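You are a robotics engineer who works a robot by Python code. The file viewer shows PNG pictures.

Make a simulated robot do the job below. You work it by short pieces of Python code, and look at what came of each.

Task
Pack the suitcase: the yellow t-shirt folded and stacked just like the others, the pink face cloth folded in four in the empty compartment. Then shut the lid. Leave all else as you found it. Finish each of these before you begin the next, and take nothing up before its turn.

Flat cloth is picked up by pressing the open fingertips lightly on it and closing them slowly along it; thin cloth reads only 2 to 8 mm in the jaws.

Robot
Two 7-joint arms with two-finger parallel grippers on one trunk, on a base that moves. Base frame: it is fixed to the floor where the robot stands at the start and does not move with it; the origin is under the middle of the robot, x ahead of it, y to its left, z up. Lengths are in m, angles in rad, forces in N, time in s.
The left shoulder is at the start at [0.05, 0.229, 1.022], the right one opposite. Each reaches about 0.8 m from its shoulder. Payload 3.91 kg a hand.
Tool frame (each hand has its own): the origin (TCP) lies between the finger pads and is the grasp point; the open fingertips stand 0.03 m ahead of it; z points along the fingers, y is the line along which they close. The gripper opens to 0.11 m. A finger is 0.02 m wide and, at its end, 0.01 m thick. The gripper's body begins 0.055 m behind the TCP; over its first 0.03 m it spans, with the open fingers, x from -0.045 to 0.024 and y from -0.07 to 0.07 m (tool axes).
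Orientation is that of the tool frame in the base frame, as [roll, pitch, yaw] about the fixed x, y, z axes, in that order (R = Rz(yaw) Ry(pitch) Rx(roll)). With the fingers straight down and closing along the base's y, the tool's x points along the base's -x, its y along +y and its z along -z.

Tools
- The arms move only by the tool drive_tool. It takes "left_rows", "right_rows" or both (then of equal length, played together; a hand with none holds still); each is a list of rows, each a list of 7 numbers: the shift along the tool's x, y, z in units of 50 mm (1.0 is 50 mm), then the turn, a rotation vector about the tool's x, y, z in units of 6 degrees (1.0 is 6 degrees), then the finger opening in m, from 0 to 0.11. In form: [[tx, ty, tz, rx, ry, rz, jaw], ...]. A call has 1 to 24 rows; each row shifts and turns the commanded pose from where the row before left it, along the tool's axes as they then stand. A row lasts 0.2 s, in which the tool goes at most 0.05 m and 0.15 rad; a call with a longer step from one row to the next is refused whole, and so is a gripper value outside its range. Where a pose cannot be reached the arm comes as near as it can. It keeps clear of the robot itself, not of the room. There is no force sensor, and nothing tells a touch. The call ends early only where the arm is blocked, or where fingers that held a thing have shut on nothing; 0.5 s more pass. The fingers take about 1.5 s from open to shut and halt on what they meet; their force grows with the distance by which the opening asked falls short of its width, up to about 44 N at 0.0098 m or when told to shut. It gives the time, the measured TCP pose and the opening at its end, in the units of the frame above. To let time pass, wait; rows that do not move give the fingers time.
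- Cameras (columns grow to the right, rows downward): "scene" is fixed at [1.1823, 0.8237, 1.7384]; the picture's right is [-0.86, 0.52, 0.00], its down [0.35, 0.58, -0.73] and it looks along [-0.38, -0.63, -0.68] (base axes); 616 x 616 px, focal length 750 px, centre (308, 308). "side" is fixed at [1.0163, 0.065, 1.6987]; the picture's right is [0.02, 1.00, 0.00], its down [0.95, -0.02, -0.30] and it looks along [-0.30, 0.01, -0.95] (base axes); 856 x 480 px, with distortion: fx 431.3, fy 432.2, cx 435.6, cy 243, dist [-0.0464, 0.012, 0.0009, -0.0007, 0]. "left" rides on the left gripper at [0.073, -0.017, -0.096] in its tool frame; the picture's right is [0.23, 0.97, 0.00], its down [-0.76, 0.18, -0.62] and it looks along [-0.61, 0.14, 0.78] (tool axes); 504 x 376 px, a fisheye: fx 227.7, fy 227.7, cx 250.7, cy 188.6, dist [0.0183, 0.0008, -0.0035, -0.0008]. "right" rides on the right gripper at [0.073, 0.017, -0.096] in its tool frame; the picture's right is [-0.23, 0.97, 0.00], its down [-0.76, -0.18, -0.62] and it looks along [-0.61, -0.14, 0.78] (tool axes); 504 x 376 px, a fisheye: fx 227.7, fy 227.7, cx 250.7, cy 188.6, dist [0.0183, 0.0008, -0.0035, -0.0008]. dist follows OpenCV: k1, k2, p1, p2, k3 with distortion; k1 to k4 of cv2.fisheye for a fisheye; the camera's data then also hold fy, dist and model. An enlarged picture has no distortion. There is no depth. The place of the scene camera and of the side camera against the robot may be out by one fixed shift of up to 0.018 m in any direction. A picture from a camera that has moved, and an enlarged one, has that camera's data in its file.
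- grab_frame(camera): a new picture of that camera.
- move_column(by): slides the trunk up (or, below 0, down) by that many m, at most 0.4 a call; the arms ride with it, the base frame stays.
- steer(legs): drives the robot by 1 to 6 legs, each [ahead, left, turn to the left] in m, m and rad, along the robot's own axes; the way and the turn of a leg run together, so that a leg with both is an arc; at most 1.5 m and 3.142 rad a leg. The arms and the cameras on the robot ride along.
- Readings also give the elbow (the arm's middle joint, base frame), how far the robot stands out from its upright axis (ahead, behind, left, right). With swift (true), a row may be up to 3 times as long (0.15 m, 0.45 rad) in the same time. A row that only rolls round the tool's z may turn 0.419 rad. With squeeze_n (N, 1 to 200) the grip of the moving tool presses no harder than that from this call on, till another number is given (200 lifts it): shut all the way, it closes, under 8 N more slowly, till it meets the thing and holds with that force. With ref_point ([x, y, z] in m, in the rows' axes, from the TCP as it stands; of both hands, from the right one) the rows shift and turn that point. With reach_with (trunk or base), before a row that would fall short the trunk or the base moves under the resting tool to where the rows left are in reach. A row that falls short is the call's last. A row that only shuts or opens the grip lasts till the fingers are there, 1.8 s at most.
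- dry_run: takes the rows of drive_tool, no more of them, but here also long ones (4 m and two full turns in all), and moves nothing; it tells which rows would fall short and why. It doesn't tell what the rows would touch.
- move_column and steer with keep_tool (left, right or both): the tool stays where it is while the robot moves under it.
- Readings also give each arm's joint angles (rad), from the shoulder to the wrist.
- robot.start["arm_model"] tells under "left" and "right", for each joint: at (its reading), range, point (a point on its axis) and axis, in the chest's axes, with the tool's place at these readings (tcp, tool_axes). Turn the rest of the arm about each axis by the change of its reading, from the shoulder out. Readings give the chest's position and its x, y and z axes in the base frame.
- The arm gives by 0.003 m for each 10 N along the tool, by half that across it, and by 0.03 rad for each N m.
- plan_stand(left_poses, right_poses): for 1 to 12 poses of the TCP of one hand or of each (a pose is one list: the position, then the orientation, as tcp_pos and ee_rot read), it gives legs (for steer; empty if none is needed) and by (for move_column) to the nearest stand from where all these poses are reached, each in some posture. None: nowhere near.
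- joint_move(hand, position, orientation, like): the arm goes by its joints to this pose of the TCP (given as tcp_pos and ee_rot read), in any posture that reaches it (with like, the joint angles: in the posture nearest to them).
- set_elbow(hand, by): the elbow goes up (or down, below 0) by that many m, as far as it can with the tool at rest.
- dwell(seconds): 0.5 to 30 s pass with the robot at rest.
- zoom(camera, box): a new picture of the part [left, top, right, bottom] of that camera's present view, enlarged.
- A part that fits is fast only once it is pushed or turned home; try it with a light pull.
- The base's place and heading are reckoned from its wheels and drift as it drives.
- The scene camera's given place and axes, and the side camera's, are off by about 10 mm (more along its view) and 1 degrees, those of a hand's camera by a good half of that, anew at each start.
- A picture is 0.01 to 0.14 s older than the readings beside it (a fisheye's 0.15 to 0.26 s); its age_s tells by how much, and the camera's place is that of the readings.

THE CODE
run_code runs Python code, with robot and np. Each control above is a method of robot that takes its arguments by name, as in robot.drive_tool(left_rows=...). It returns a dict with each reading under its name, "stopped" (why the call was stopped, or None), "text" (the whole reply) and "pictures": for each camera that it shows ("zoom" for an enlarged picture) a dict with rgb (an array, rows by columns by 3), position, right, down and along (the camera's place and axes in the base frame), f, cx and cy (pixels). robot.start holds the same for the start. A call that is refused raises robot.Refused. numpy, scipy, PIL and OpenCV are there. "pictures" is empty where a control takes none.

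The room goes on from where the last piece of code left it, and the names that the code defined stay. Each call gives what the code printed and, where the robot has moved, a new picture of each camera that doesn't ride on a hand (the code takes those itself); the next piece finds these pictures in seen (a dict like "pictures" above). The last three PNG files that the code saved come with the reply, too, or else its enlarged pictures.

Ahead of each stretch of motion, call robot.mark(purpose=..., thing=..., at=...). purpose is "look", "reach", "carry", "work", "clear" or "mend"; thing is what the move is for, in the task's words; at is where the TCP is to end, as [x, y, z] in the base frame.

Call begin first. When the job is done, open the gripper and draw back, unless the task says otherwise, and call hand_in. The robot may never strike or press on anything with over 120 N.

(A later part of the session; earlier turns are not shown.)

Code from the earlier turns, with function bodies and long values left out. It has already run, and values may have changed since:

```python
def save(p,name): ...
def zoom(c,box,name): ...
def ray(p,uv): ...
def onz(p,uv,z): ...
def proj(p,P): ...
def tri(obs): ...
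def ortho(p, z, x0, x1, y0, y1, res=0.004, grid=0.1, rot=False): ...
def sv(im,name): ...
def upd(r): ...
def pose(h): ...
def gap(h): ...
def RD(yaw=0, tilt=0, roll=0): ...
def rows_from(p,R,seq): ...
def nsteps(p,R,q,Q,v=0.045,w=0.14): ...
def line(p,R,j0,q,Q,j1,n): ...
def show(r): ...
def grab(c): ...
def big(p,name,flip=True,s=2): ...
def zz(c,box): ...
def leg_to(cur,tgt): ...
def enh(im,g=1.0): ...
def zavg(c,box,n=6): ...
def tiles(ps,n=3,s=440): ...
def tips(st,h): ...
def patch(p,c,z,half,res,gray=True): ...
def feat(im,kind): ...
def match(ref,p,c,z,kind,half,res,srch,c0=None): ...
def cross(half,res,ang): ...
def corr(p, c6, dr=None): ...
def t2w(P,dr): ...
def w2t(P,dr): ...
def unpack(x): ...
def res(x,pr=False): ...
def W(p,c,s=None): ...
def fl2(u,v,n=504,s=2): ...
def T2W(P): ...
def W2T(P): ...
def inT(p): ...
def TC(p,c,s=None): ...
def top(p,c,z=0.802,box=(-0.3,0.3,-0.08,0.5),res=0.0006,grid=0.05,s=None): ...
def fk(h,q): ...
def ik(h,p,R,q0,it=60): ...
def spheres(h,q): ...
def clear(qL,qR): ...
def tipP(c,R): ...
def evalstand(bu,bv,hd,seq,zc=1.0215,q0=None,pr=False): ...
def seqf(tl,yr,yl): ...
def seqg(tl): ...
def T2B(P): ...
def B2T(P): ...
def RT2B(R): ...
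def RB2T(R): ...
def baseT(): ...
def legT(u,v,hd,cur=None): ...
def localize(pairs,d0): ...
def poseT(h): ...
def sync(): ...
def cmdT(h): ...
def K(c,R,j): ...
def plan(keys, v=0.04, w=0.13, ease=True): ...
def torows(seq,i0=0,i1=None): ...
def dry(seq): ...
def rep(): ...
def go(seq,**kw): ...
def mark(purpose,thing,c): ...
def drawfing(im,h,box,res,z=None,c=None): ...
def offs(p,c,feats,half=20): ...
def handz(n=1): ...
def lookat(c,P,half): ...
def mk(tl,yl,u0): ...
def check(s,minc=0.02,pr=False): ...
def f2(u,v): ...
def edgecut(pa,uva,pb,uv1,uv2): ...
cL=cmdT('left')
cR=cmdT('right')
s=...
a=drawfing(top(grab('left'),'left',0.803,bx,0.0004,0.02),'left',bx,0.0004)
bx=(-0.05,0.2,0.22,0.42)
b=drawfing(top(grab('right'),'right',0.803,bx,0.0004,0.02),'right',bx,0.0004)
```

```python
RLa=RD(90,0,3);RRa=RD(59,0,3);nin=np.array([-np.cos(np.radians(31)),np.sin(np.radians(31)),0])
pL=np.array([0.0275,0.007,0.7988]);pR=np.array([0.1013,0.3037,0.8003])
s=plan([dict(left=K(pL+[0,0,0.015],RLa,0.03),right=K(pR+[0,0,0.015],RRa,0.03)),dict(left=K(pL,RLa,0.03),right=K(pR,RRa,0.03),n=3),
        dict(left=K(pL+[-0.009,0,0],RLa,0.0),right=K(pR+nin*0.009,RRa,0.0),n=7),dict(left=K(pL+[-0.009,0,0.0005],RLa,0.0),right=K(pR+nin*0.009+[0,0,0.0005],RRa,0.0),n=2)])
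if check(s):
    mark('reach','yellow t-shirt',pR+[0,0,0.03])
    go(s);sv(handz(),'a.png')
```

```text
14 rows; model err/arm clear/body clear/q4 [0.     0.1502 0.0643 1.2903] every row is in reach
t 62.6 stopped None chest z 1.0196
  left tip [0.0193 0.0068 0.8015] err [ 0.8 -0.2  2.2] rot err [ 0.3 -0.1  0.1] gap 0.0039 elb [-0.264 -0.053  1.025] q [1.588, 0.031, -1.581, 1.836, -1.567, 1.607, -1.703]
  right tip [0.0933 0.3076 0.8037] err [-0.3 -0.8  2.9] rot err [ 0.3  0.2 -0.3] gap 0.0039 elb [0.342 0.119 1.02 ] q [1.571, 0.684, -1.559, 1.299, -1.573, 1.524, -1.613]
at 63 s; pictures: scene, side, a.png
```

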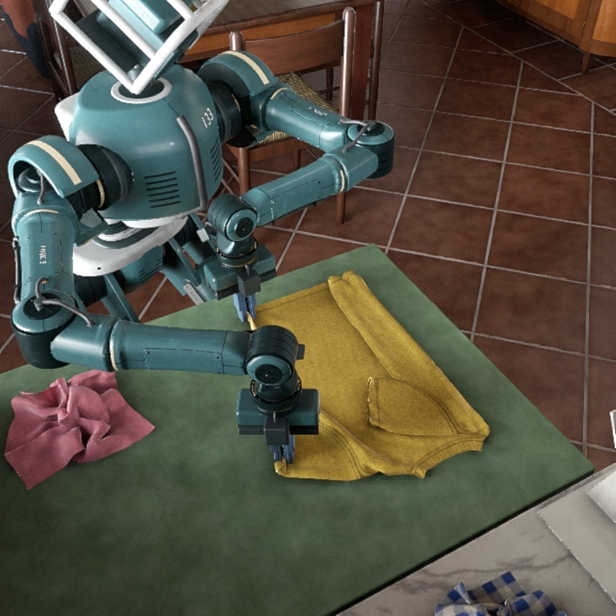

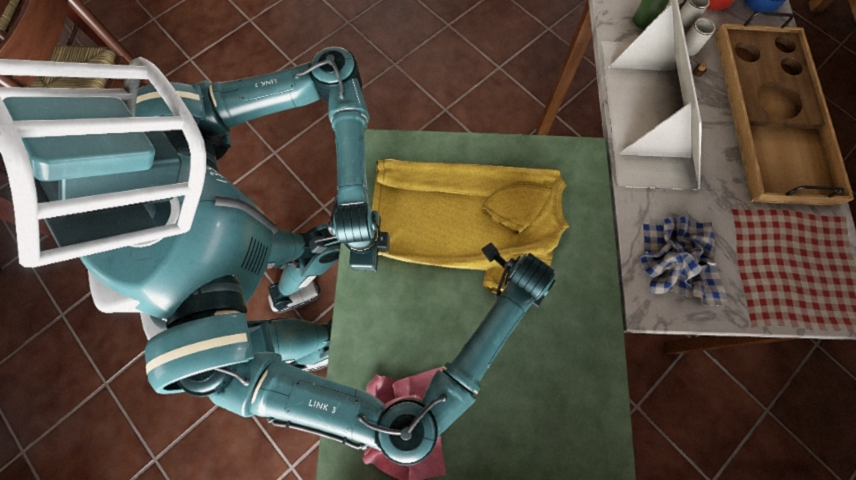

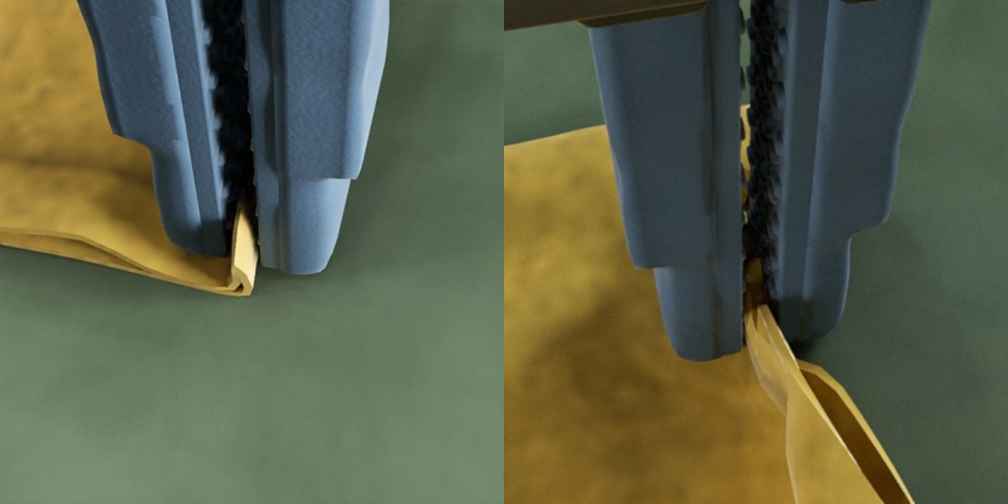

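```python
ks=[]
for th in(15,35,55,75,95,115,135,150,162):
    t=np.radians(th);f=th/180
    ks.append(dict(left=K([-0.0235+0.0425*np.cos(t),0.007,0.803+0.008*f+0.056*np.sin(t)],RD(90,0,3-36*f),0),
                   right=K([-0.028+0.121*np.cos(t),0.308,0.805+0.014*f+0.118*np.sin(t)],RD(59+62*f,24*f,3-13*f),0),v=0.03))
s=plan(ks)
if check(s):
    mark('work','yellow t-shirt',[-0.149,0.30,0.85])
    go(s)
    big(grab('left'),'a.png');save(zz('scene',[220,240,520,540]),'b.png');sv(top(zz('side',[340,120,620,320]),'side',0.81,(-0.26,0.2,-0.05,0.47),0.0005,0.05),'c.png')
```

```text
17 rows; model err/arm clear/body clear/q4 [0.0002 0.1119 0.0655 0.8146] every row is in reach
t 66.5 stopped None chest z 1.0209
  left tip [-0.0654  0.0073  0.8266] err [-1.5  0.3 -0.9] rot err [-0.2  0.1  0.2] gap 0.0024 elb [-0.411 -0.168  0.966] q [1.34, 0.634, -1.319, 2.035, -1.41, 1.323, -2.145]
  right tip [-0.1435  0.3083  0.8543] err [-0.4  0.3  0.3] rot err [ 0.1  0.1 -0. ] gap 0.0024 elb [0.134 0.097 1.053] q [1.679, -0.005, -1.663, 0.845, -1.806, 1.419, -2.304]
at 67 s; pictures: scene, side, a.png, b.png, c.png
```

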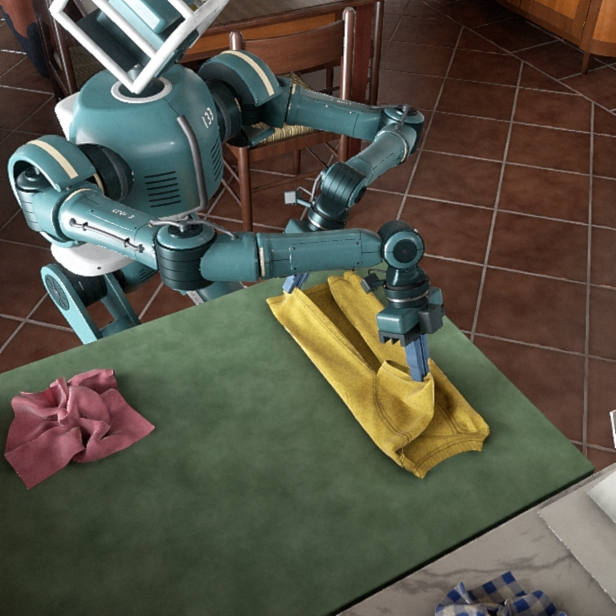

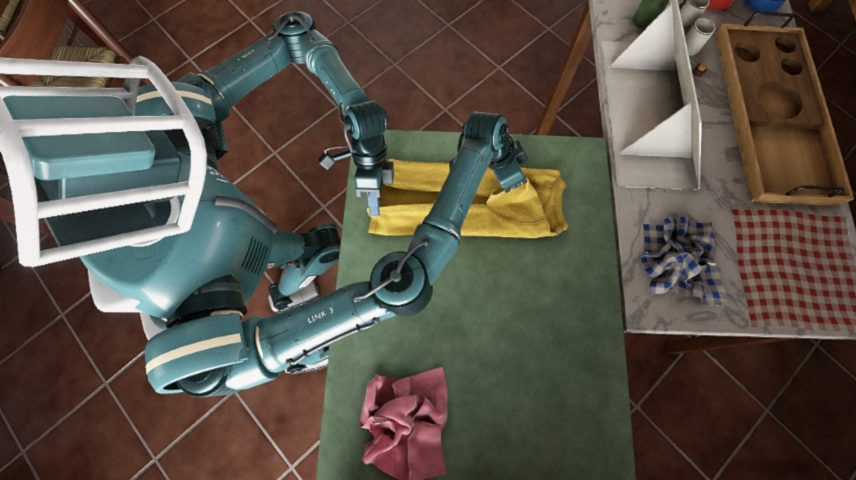

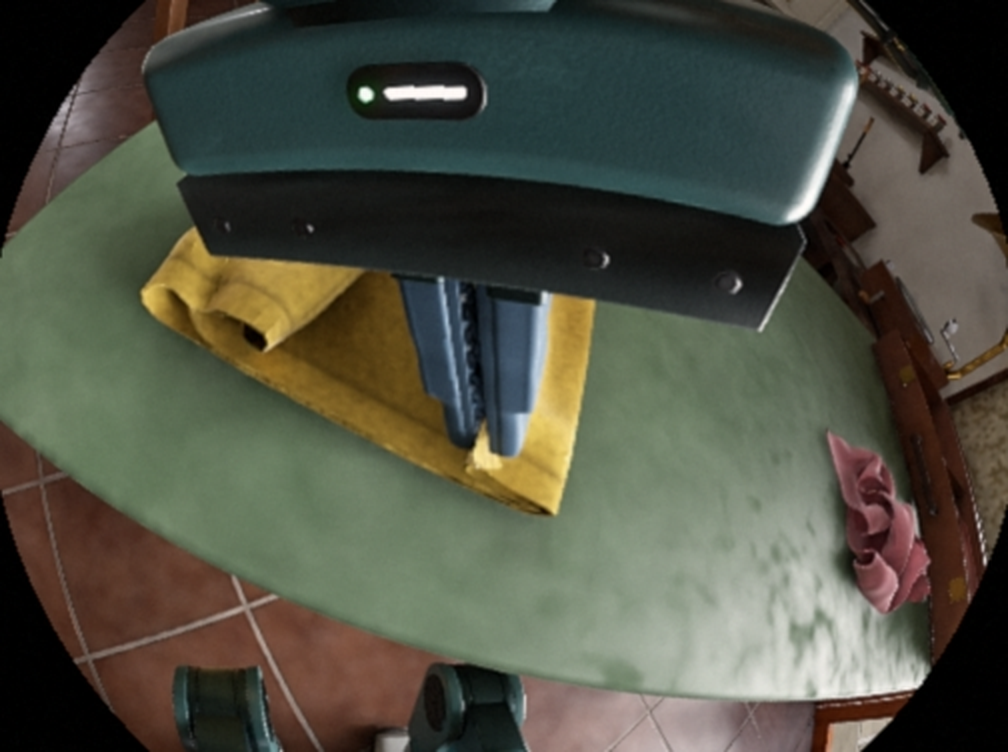

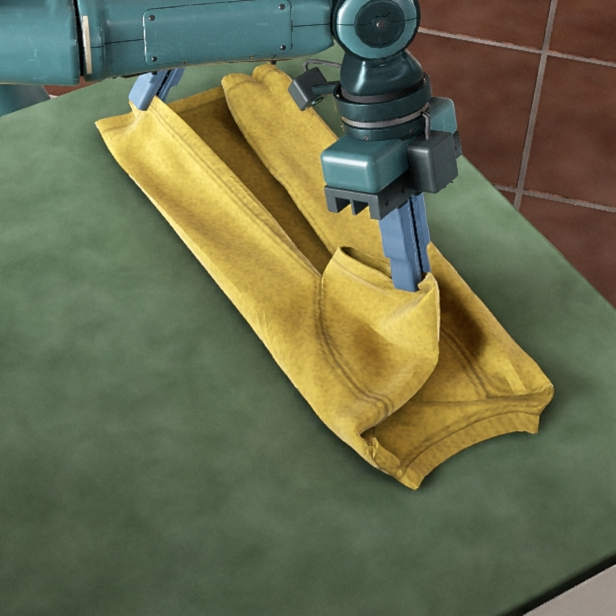

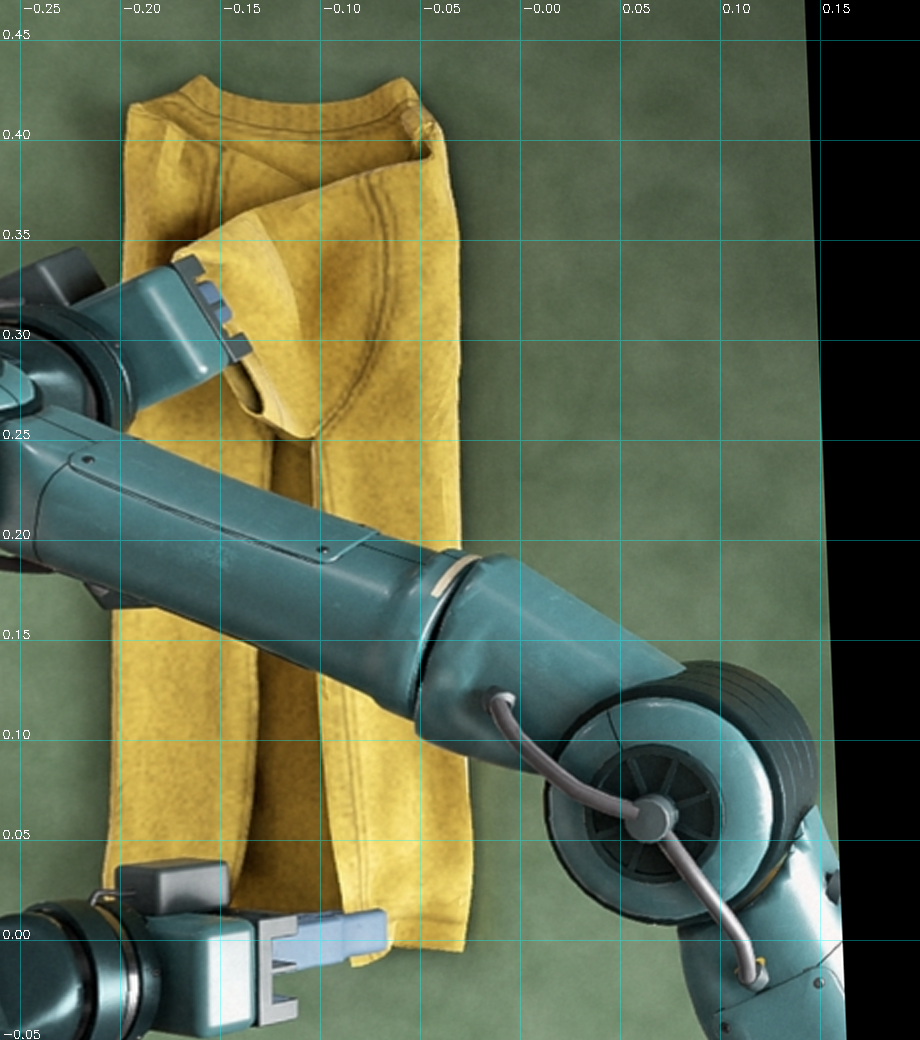

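```python
RLe=RD(90,0,-33);RRe=RD(120,24,-10)
s=plan([dict(left=K([-0.068,0.007,0.812],RLe,0),right=K([-0.143,0.308,0.82],RRe,0),n=2),
        dict(left=K([-0.076,0.007,0.815],RLe,0.024),right=K([-0.151,0.303,0.821],RRe,0.024),n=3),
        dict(left=K([-0.095,0.007,0.828],RLe,0.03),right=K([-0.168,0.293,0.832],RRe,0.03),n=2),
        dict(left=K([-0.125,0.005,0.88],RD(110,0,-22),0.036),right=K([-0.14,0.26,0.89],RD(105,18,-5),0.036))])
if check(s):
    mark('clear','yellow t-shirt',[-0.14,0.25,0.92])
    go(s)
    big(grab('left'),'a.png');save(zz('scene',[240,240,520,520]),'b.png');big(grab('right'),'c.png')
```

```text
11 rows; model err/arm clear/body clear/q4 [0.     0.0872 0.1271 0.888 ] every row is in reach
t 69.7 stopped None chest z 1.0208
  left tip [-0.1259  0.0041  0.8794] err [-0.9 -0.9 -0.6] rot err [ 0.2 -0.2  0.2] gap 0.036 elb [-0.437 -0.199  1.007] q [1.487, 0.771, -1.255, 2.131, -1.401, 1.443, -1.791]
  right tip [-0.1411  0.2604  0.8906] err [-1.1  0.4  0.6] rot err [-0.1  0.1 -0.2] gap 0.0363 elb [0.144 0.099 1.074] q [1.745, 0.024, -1.606, 0.979, -1.723, 1.567, -2.073]
at 70 s; pictures: scene, side, a.png, b.png, c.png
```

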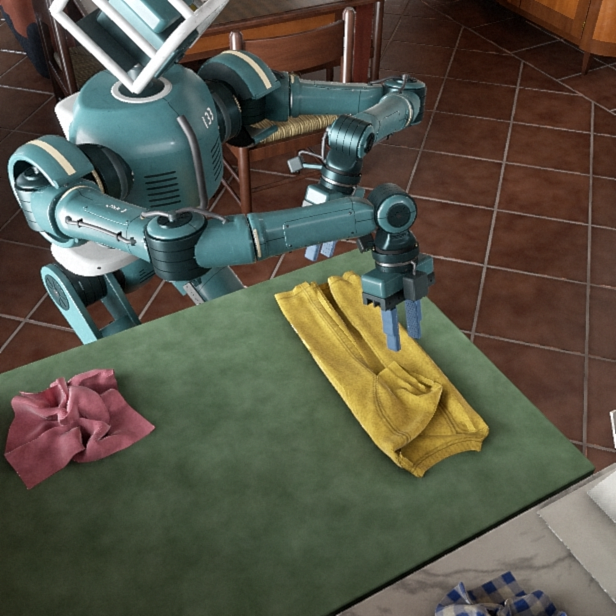

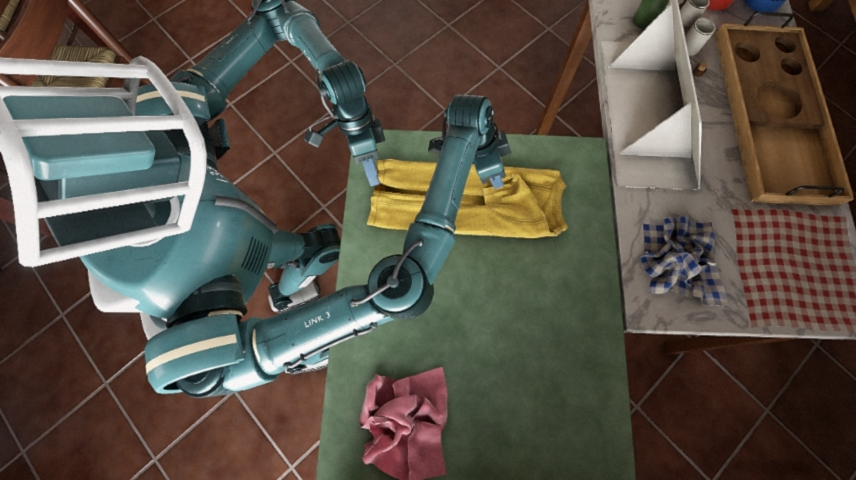

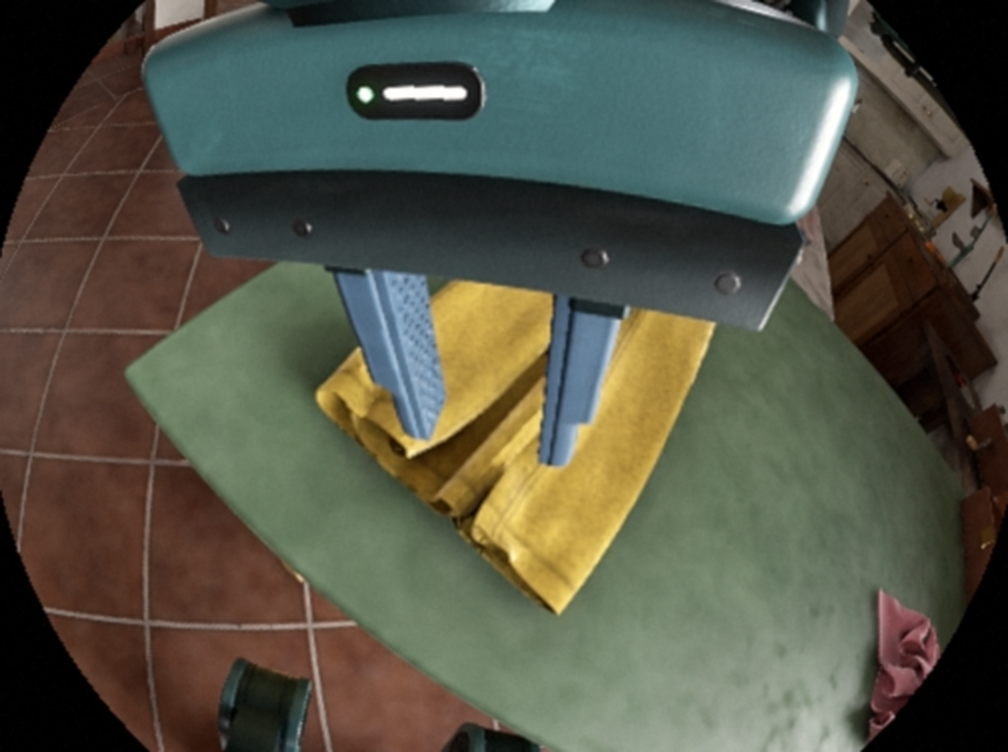

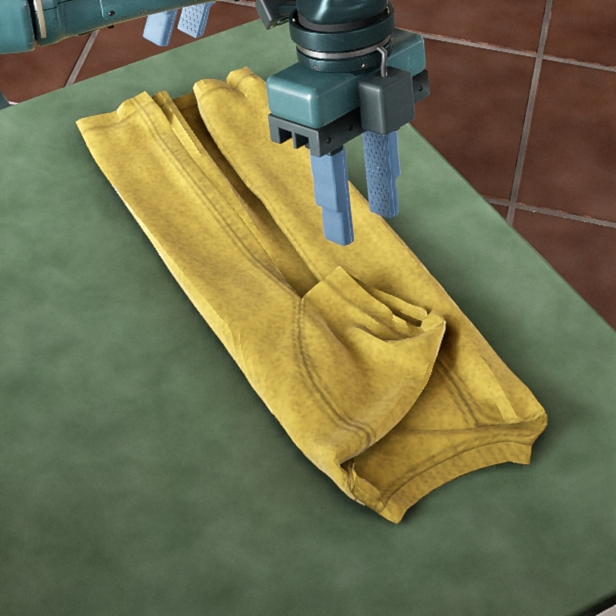

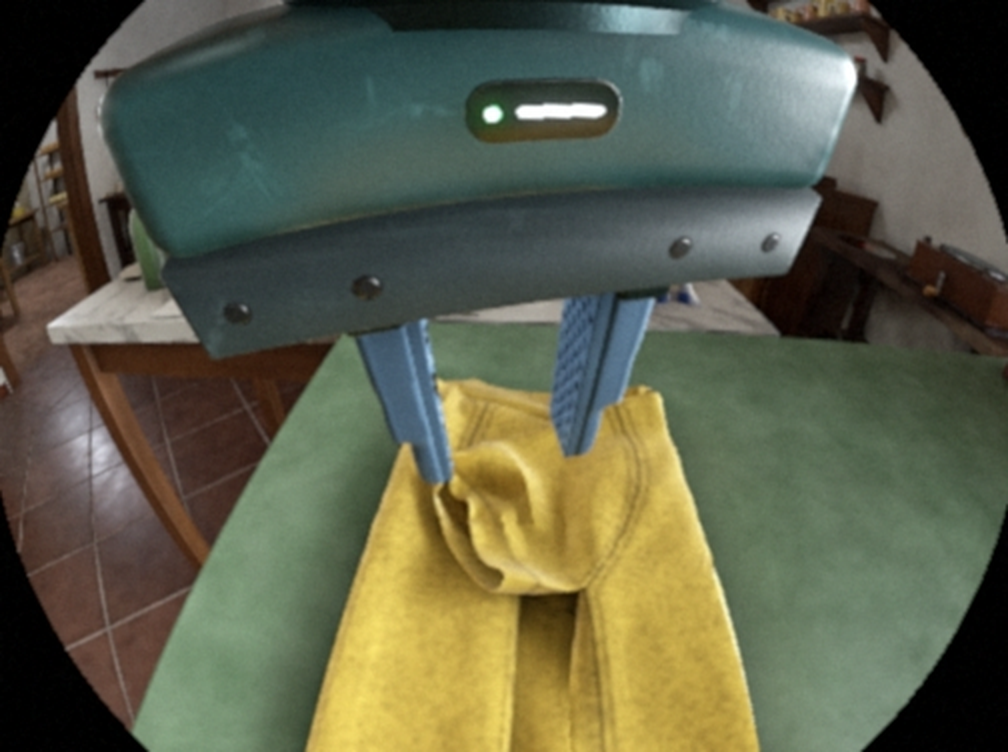

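```python
ZR=zz('right',[200,50,320,170]);big(ZR,'a.png')
ZB=zz('side',[350,140,590,260]);sv(top(ZB,'side',0.81,(-0.26,0.04,-0.05,0.47),0.0005,0.05),'b.png')
ZA=zz('left',[200,50,360,210]);big(ZA,'c.png')
ZC=zz('scene',[240,240,520,520])
```

```text
at 70 s; pictures: a.png, b.png, c.png
```

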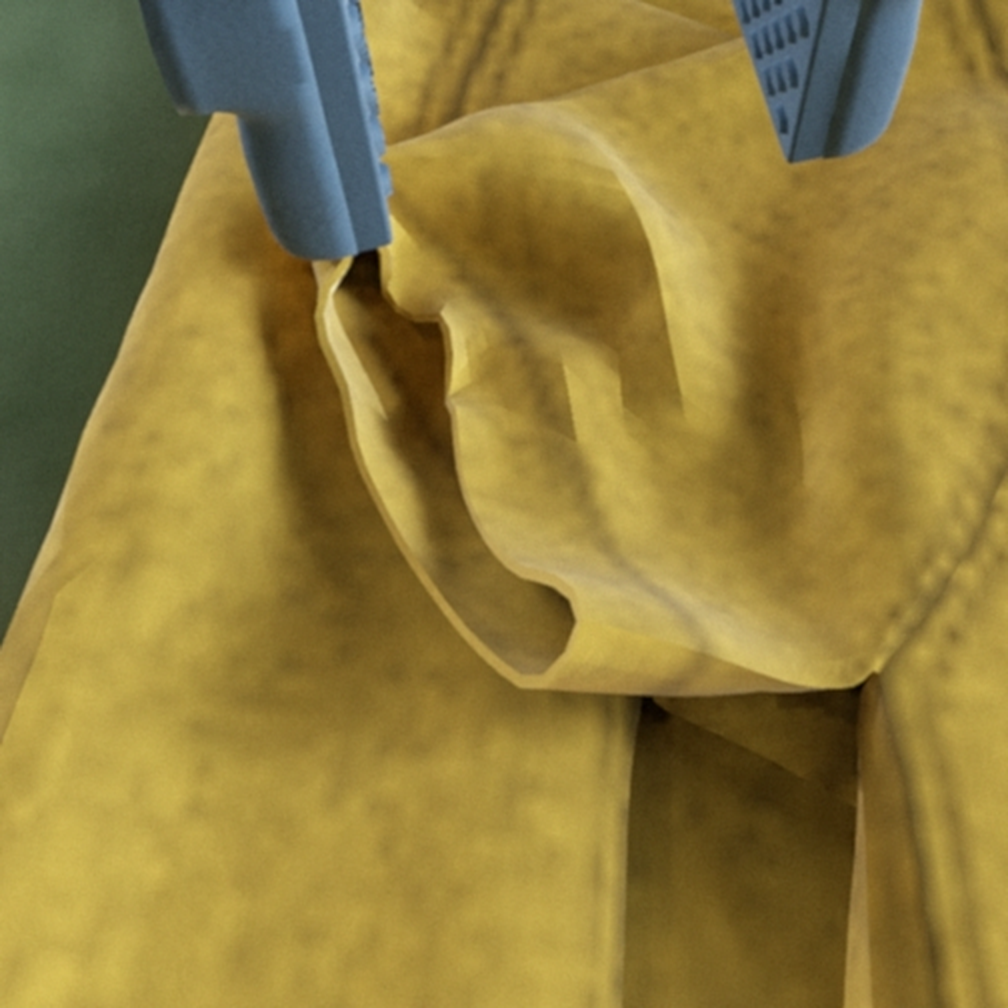

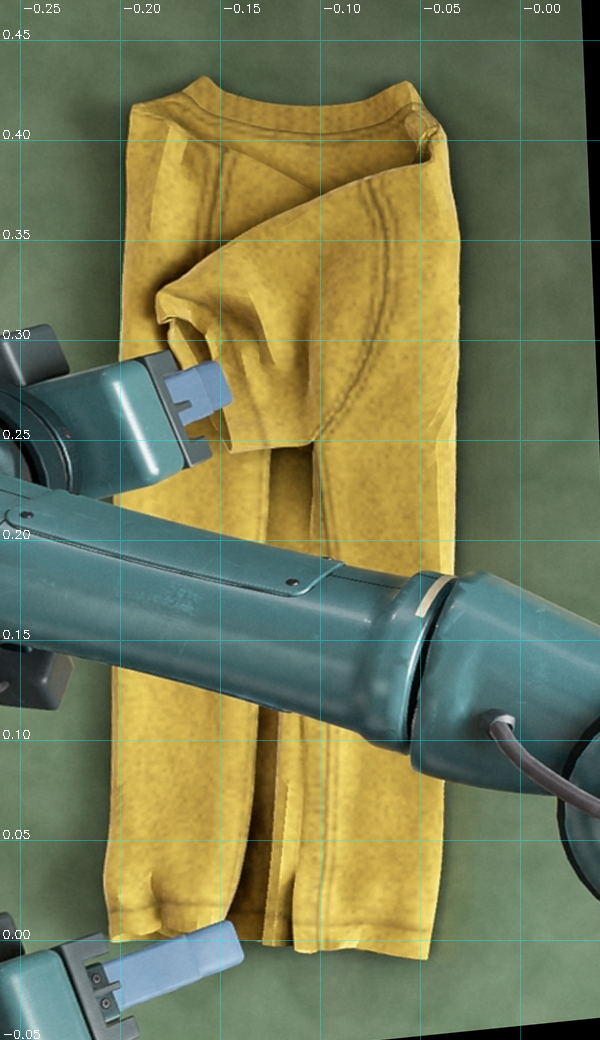

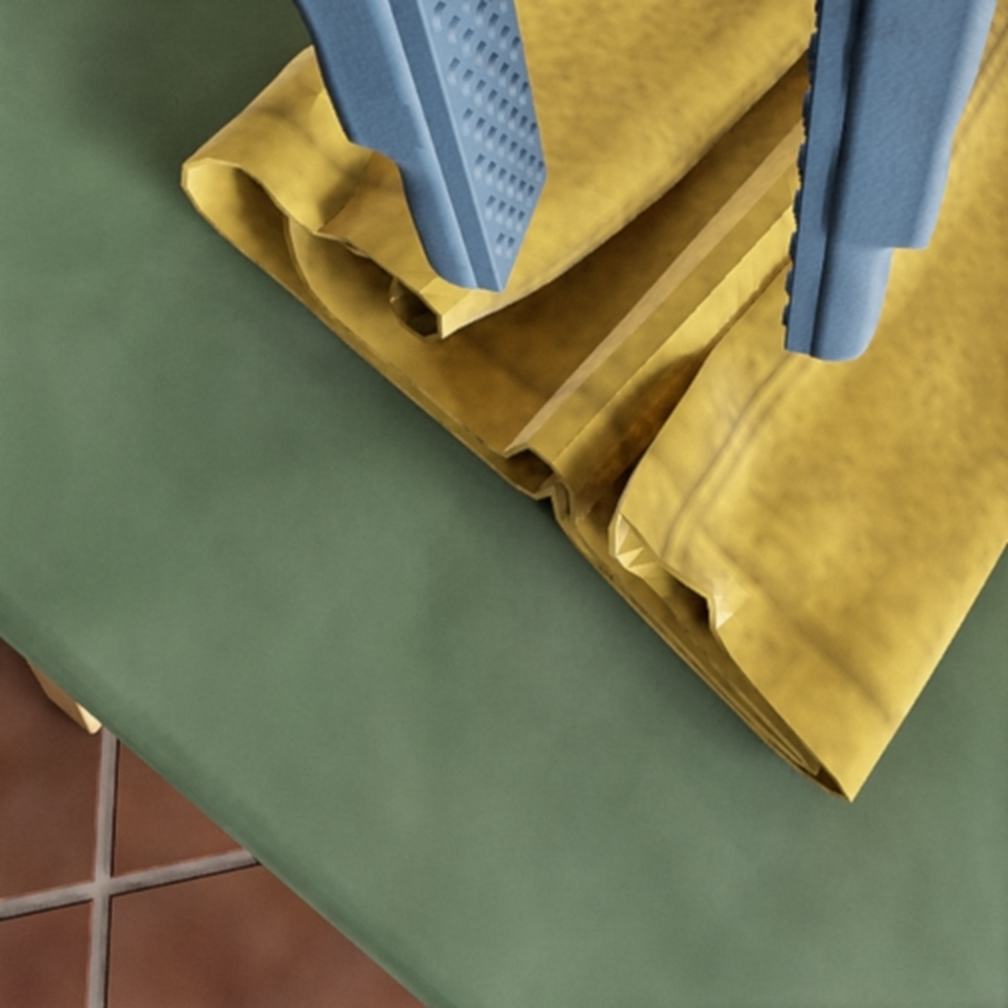

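```python
HL=lambda r:RD(180,-24,-r);HR=lambda r:RD(0,-24,r)   # r>0: fingertips swing away from me
print(HL(6).apply([0,0,1]),HR(6).apply([0,0,1]))
uL,uR=-0.177,-0.074
reach=[dict(left=K([-0.16,0.005,0.875],RD(150,-15,-10),0.036),right=K([-0.06,0.11,0.89],RD(45,-8,0),0.036)),dict(left=K([uL,0.008,0.845],HL(6),0.036),right=K([uR,0.005,0.845],HR(6),0.036))]
rest=[dict(left=K([uL,0.012,0.805],HL(6),0),right=K([uR,0.012,0.805],HR(6),0)),dict(left=K([uL-0.005,-0.03,0.98],HL(0),0),right=K([uR+0.005,-0.03,0.98],HR(0),0)),dict(left=K([uL,0.2,0.83],HL(-10),0),right=K([uR+0.01,0.2,0.83],HR(-10),0))]
check(plan(reach+rest),pr=True)
```

```text
[ 0.4045  0.1045 -0.9085] [-0.4045  0.1045 -0.9085]
[0.0002 0.0714 0.1303 1.0502] [ 1.5   0.77 -1.26  2.11 -1.39  1.46 -1.72] [ 1.74  0.06 -1.59  1.05 -1.69  1.61 -1.93]
[0.0001 0.057  0.1335 1.1155] [ 1.5   0.77 -1.27  2.1  -1.38  1.47 -1.65] [ 1.74  0.09 -1.56  1.12 -1.66  1.64 -1.78]
[0.0001 0.0444 0.1373 1.1826] [ 1.51  0.77 -1.28  2.09 -1.37  1.48 -1.58] [ 1.73  0.13 -1.54  1.18 -1.62  1.67 -1.63]
[0.0001 0.034  0.1417 1.2521] [ 1.51  0.77 -1.28  2.08 -1.36  1.49 -1.51] [ 1.73  0.17 -1.52  1.25 -1.58  1.69 -1.48]
[0.0001 0.0261 0.1468 1.3243] [ 1.52  0.78 -1.29  2.07 -1.35  1.5  -1.45] [ 1.71  0.21 -1.49  1.32 -1.54  1.7  -1.33]
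[0.0001 0.0214 0.1526 1.3991] [ 1.52  0.78 -1.3   2.06 -1.34  1.51 -1.38] [ 1.7   0.26 -1.47  1.4  -1.5   1.71 -1.18]
[0.0001 0.0206 0.1589 1.4767] [ 1.53  0.78 -1.3   2.05 -1.33  1.52 -1.31] [ 1.69  0.3  -1.45  1.48 -1.46  1.7  -1.03]
[0.0001 0.0241 0.1657 1.5569] [ 1.53  0.78 -1.31  2.03 -1.32  1.52 -1.25] [ 1.67  0.35 -1.43  1.56 -1.42  1.68 -0.87]
[0.0001 0.0317 0.1731 1.6397] [ 1.54  0.79 -1.32  2.02 -1.31  1.53 -1.18] [ 1.66  0.4  -1.41  1.64 -1.38  1.66 -0.72]
[0.0001 0.0342 0.1791 1.736 ] [ 1.52  0.81 -1.32  2.02 -1.31  1.51 -1.13] [ 1.64  0.43 -1.41  1.74 -1.41  1.59 -0.55]
[0.0001 0.0372 0.18   1.8306] [ 1.51  0.83 -1.32  2.03 -1.32  1.48 -1.08] [ 1.63  0.46 -1.41  1.83 -1.44  1.52 -0.38]
[0.0001 0.0279 0.1607 1.9227] [ 1.5   0.85 -1.33  2.03 -1.32  1.46 -1.02] [ 1.61  0.48 -1.42  1.92 -1.49  1.46 -0.2 ]
[0.0001 0.0216 0.1416 2.0115] [ 1.48  0.87 -1.33  2.04 -1.33  1.43 -0.97] [ 1.6   0.5  -1.43  2.01 -1.56  1.41 -0.01]
[0.0001 0.0198 0.1228 2.0459] [ 1.47  0.89 -1.33  2.05 -1.33  1.41 -0.91] [ 1.6   0.5  -1.44  2.1  -1.64  1.37  0.19]
[0.0002 0.0235 0.1043 2.0525] [ 1.46  0.91 -1.34  2.05 -1.34  1.38 -0.86] [ 1.59  0.49 -1.46  2.17 -1.73  1.35  0.4 ]
[0.0002 0.0324 0.0865 2.0594] [ 1.45  0.93 -1.34  2.06 -1.35  1.36 -0.8 ] [ 1.58  0.47 -1.49  2.25 -1.83  1.35  0.62]
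[0.     0.0323 0.0898 2.0553] [ 1.41  0.93 -1.37  2.06 -1.39  1.32 -0.81] [ 1.54  0.48 -1.52  2.24 -1.89  1.32  0.61]
[0.     0.0322 0.0931 2.0463] [ 1.37  0.92 -1.39  2.05 -1.43  1.28 -0.83] [ 1.5   0.49 -1.56  2.23 -1.95  1.29  0.61]
[0.     0.0342 0.0868 2.0587] [ 1.44  0.93 -1.35  2.06 -1.34  1.36 -0.81] [ 1.56  0.48 -1.49  2.24 -1.83  1.33  0.6 ]
[0.     0.036  0.0807 2.0568] [ 1.5   0.93 -1.3   2.06 -1.25  1.44 -0.79] [ 1.62  0.47 -1.41  2.24 -1.7   1.37  0.6 ]
[0.     0.0379 0.0745 2.0405] [ 1.57  0.92 -1.26  2.04 -1.16  1.52 -0.76] [ 1.68  0.46 -1.34  2.22 -1.58  1.41  0.6 ]
[0.     0.0397 0.0684 2.0104] [ 1.64  0.91 -1.23  2.01 -1.07  1.59 -0.74] [ 1.74  0.44 -1.27  2.18 -1.47  1.45  0.59]
[0.     0.0414 0.0623 1.9669] [ 1.71  0.89 -1.19  1.97 -0.99  1.67 -0.71] [ 1.8   0.42 -1.2   2.13 -1.36  1.49  0.58]
[0.     0.041  0.0957 1.8618] [ 1.67  0.81 -1.24  1.86 -1.06  1.66 -0.77] [ 1.72  0.49 -1.23  2.1  -1.4   1.46  0.46]
[0.     0.0406 0.1296 1.7379] [ 1.63  0.73 -1.28  1.74 -1.11  1.66 -0.84] [ 1.65  0.53 -1.26  2.04 -1.43  1.44  0.32]
[0.     0.0401 0.1639 1.5939] [ 1.6   0.64 -1.31  1.59 -1.15  1.66 -0.92] [ 1.59  0.57 -1.28  1.96 -1.45  1.42  0.19]
[0.     0.0395 0.1985 1.4264] [ 1.58  0.54 -1.35  1.43 -1.18  1.67 -1.01] [ 1.54  0.59 -1.29  1.86 -1.45  1.4   0.05]
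[0.     0.0388 0.2333 1.2274] [ 1.56  0.43 -1.37  1.23 -1.21  1.68 -1.11] [ 1.49  0.59 -1.31  1.74 -1.45  1.39 -0.09]
[0.0001 0.0381 0.2529 0.9783] [ 1.54  0.29 -1.4   0.98 -1.24  1.7  -1.24] [ 1.45  0.57 -1.32  1.6  -1.43  1.38 -0.23]
[0.     0.0374 0.2235 0.6068] [ 1.54  0.1  -1.43  0.61 -1.26  1.74 -1.43] [ 1.42  0.54 -1.32  1.44 -1.42  1.39 -0.37]
30 rows; model err/arm clear/body clear/q4 [0.0002 0.0198 0.0623 0.6068] every row is in reach
at 70 s; pictures: scene, side
```

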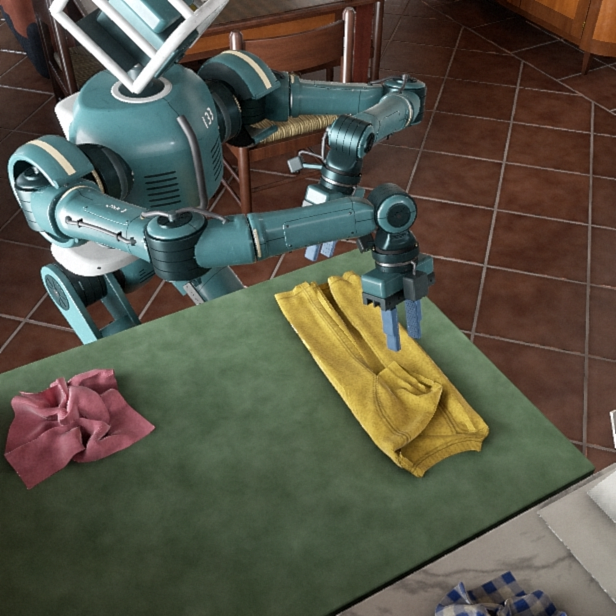

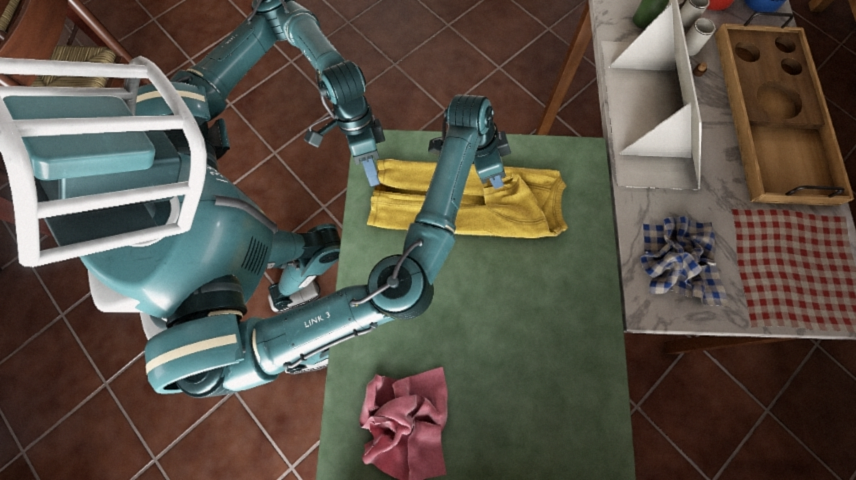

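```python
reach=[dict(left=K([-0.17,0.003,0.875],RD(150,-18,-10),0.036),right=K([-0.035,0.12,0.89],RD(45,-12,0),0.036)),dict(left=K([uL,0.008,0.845],HL(6),0.036),right=K([uR,0.005,0.845],HR(6),0.036))]
s=plan(reach)
if check(s):
    mark('reach','yellow t-shirt',[uR+0.012,0.002,0.872])
    go(s)
    bx=(-0.25,0.0,-0.06,0.1);a=drawfing(top(grab('left'),'left',0.806,bx,0.0004,0.02),'left',bx,0.0004);b=drawfing(top(grab('right'),'right',0.806,bx,0.0004,0.02),'right',bx,0.0004)
    sv(np.hstack([a,b]),'a.png');sv(handz(),'b.png');save(zz('scene',[240,240,520,520]),'c.png')
```

```text
16 rows; model err/arm clear/body clear/q4 [0.0002 0.0311 0.0865 1.0541] every row is in reach
t 73.4 stopped None chest z 1.022
  left tip [-0.1772  0.0075  0.845 ] err [-0.2 -0.5  0. ] rot err [0.2 0.2 0. ] gap 0.036 elb [-0.456 -0.245  1.004] q [1.461, 0.932, -1.361, 2.066, -1.347, 1.342, -0.799]
  right tip [-0.0751  0.0051  0.8464] err [-1.1  0.1  1.4] rot err [-0.   0.5 -0.3] gap 0.0363 elb [0.278 0.128 1.026] q [1.58, 0.473, -1.491, 2.25, -1.84, 1.337, 0.634]
at 73 s; pictures: scene, side, a.png, b.png, c.png
```

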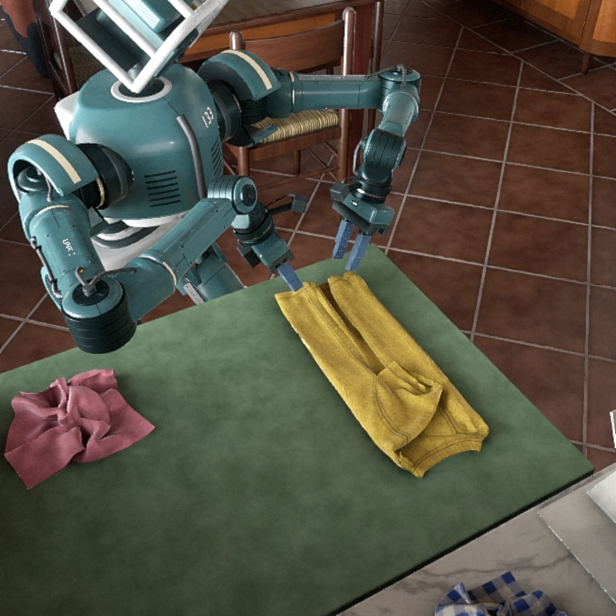

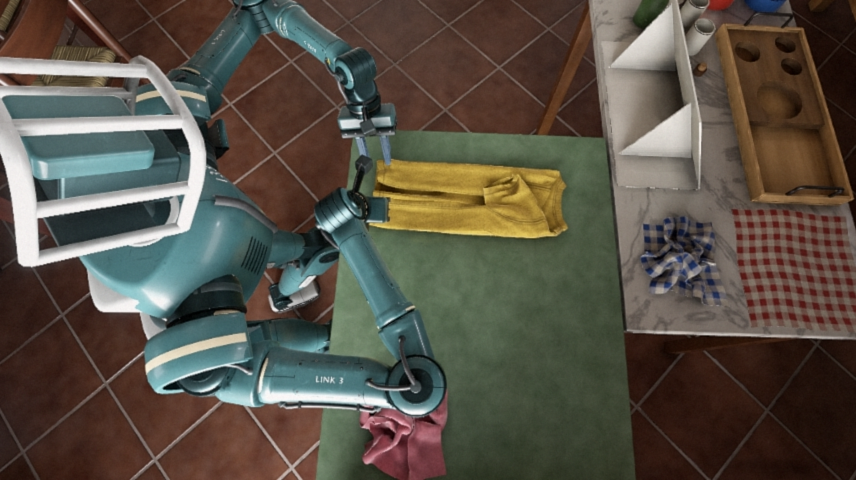

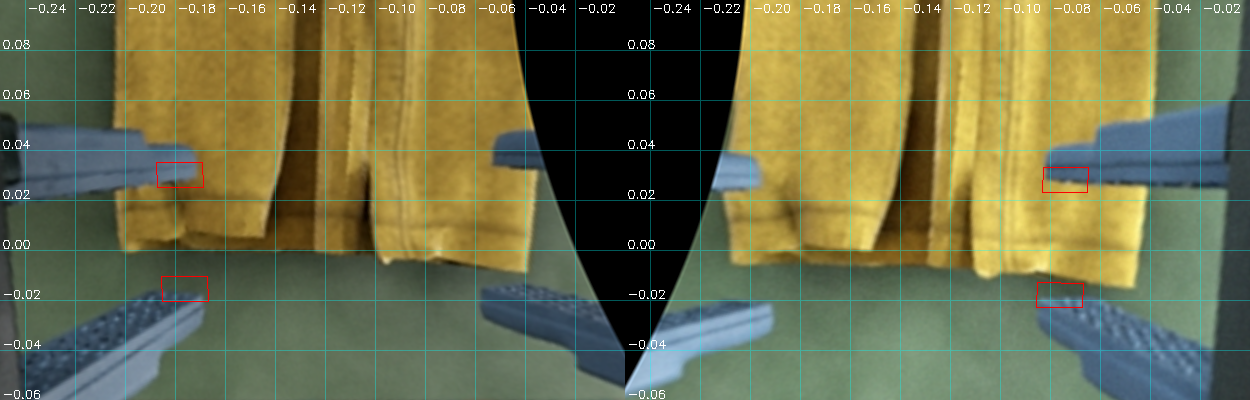

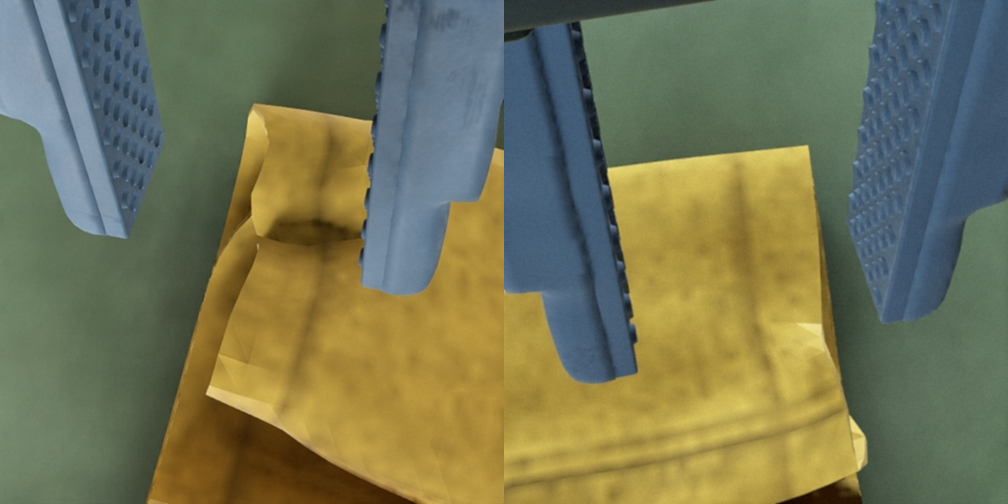

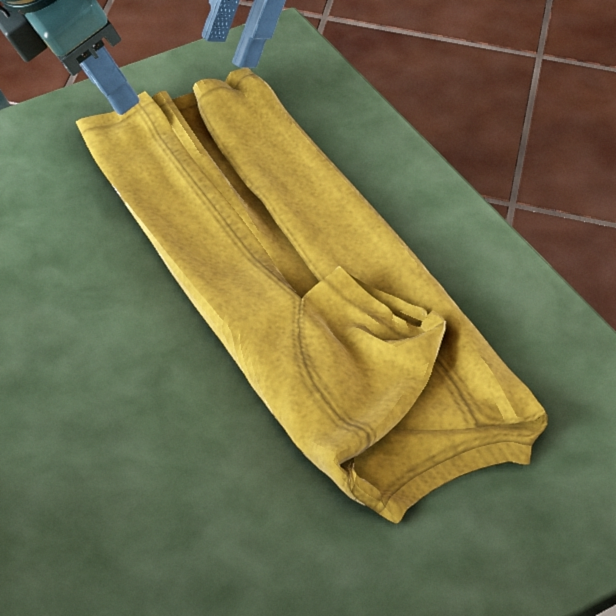

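```python
pL=np.array([uL,0.011,0.8032]);pR=np.array([uR-0.002,0.0,0.8045])
s=plan([dict(left=K(pL+[0,0,0.016],HL(6),0.036),right=K(pR+[0,0,0.016],HR(6),0.036)),dict(left=K(pL,HL(6),0.036),right=K(pR,HR(6),0.036),n=3),
        dict(left=K(pL+[0,0.010,0],HL(6),0.0),right=K(pR+[0,0.010,0],HR(6),0.0),n=8),dict(left=K(pL+[0,0.010,0.001],HL(6),0.0),right=K(pR+[0,0.010,0.001],HR(6),0.0),n=2)])
if check(s):
    mark('reach','yellow t-shirt',pR+[0.012,0.007,0.027])
    go(s);sv(handz(),'a.png');save(zz('scene',[260,230,400,370]),'c.png')
```

```text
14 rows; model err/arm clear/body clear/q4 [0.0001 0.0311 0.0824 2.0115] every row is in reach
t 76.6 stopped None chest z 1.022
  left tip [-0.1778  0.0197  0.8076] err [-0.8 -1.3  3.4] rot err [ 0.3 -0.2 -0.2] gap 0.0039 elb [-0.452 -0.24   0.987] q [1.382, 0.908, -1.396, 2.016, -1.417, 1.283, -0.852]
  right tip [-0.0766  0.0094  0.8073] err [-0.6 -0.6  1.8] rot err [-0.  -0.1 -0.2] gap 0.0048 elb [0.277 0.127 1.003] q [1.504, 0.471, -1.564, 2.231, -1.953, 1.299, 0.623]
at 77 s; pictures: scene, side, a.png, c.png
```

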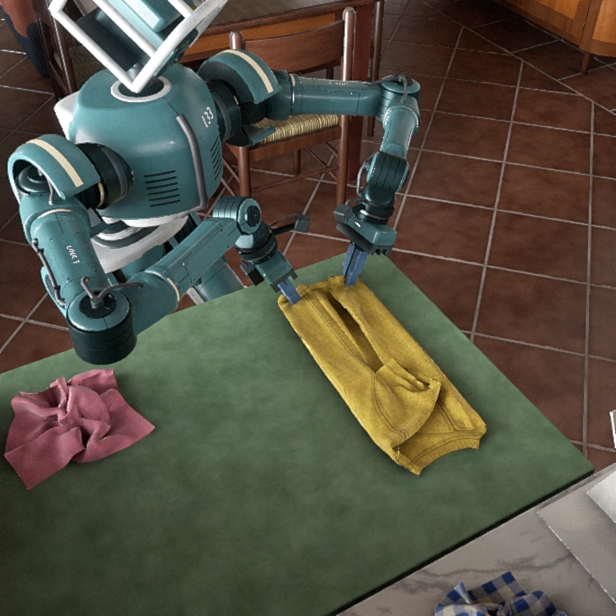

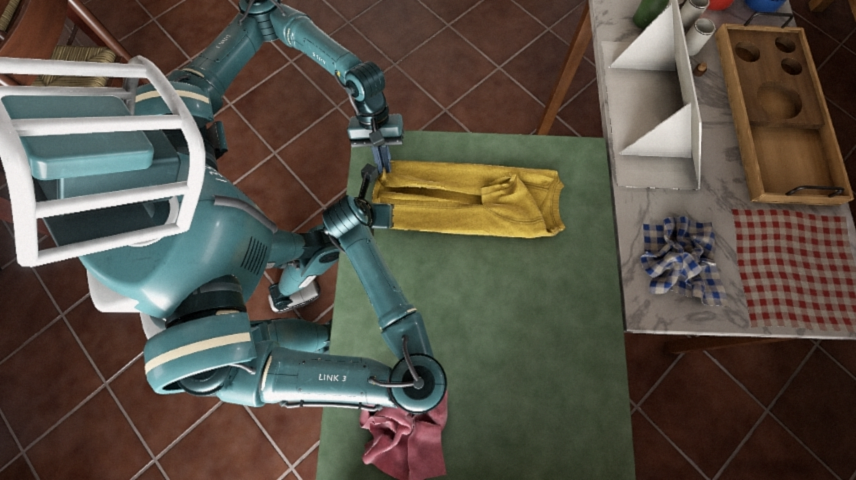

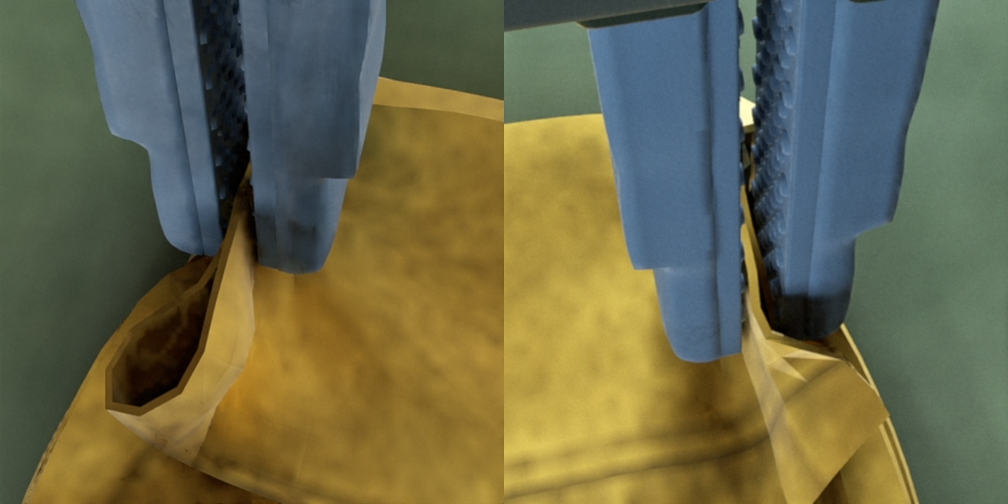

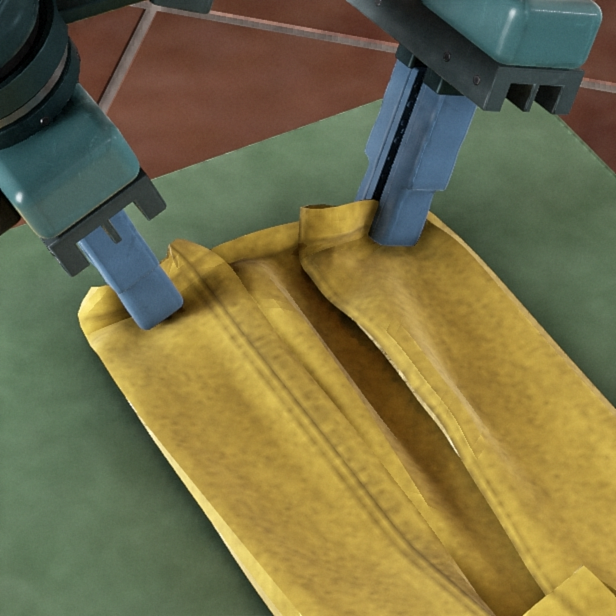

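```python
s=plan([dict(left=K([uL-0.002,0.018,0.825],HL(6),0),right=K([uR,0.011,0.826],HR(6),0),n=2),dict(left=K([uL-0.004,-0.005,0.91],HL(2),0),right=K([uR+0.004,-0.010,0.911],HR(2),0),v=0.03)])
if check(s):
    mark('work','yellow t-shirt',[uR+0.016,0.2,0.86])
    go(s);sv(handz(),'a.png');save(zz('scene',[240,190,520,470]),'c.png');big(grab('left'),'b.png')
```

```text
5 rows; model err/arm clear/body clear/q4 [0.0002 0.0328 0.0778 2.0046] every row is in reach
t 79.9 stopped None chest z 1.0253
  left tip [-0.1822 -0.0059  0.9096] err [-1.2 -0.9 -0.4] rot err [ 0.3 -0.1 -0.2] gap 0.0036 elb [-0.454 -0.239  1.029] q [1.562, 0.913, -1.272, 2.014, -1.173, 1.515, -0.789]
  right tip [-0.0704 -0.0101  0.9121] err [-0.4 -0.1  1.1] rot err [-0.   0.2 -0.4] gap 0.0033 elb [0.279 0.125 1.062] q [1.684, 0.471, -1.351, 2.218, -1.583, 1.388, 0.59]
at 80 s; pictures: scene, side, a.png, c.png, b.png
```

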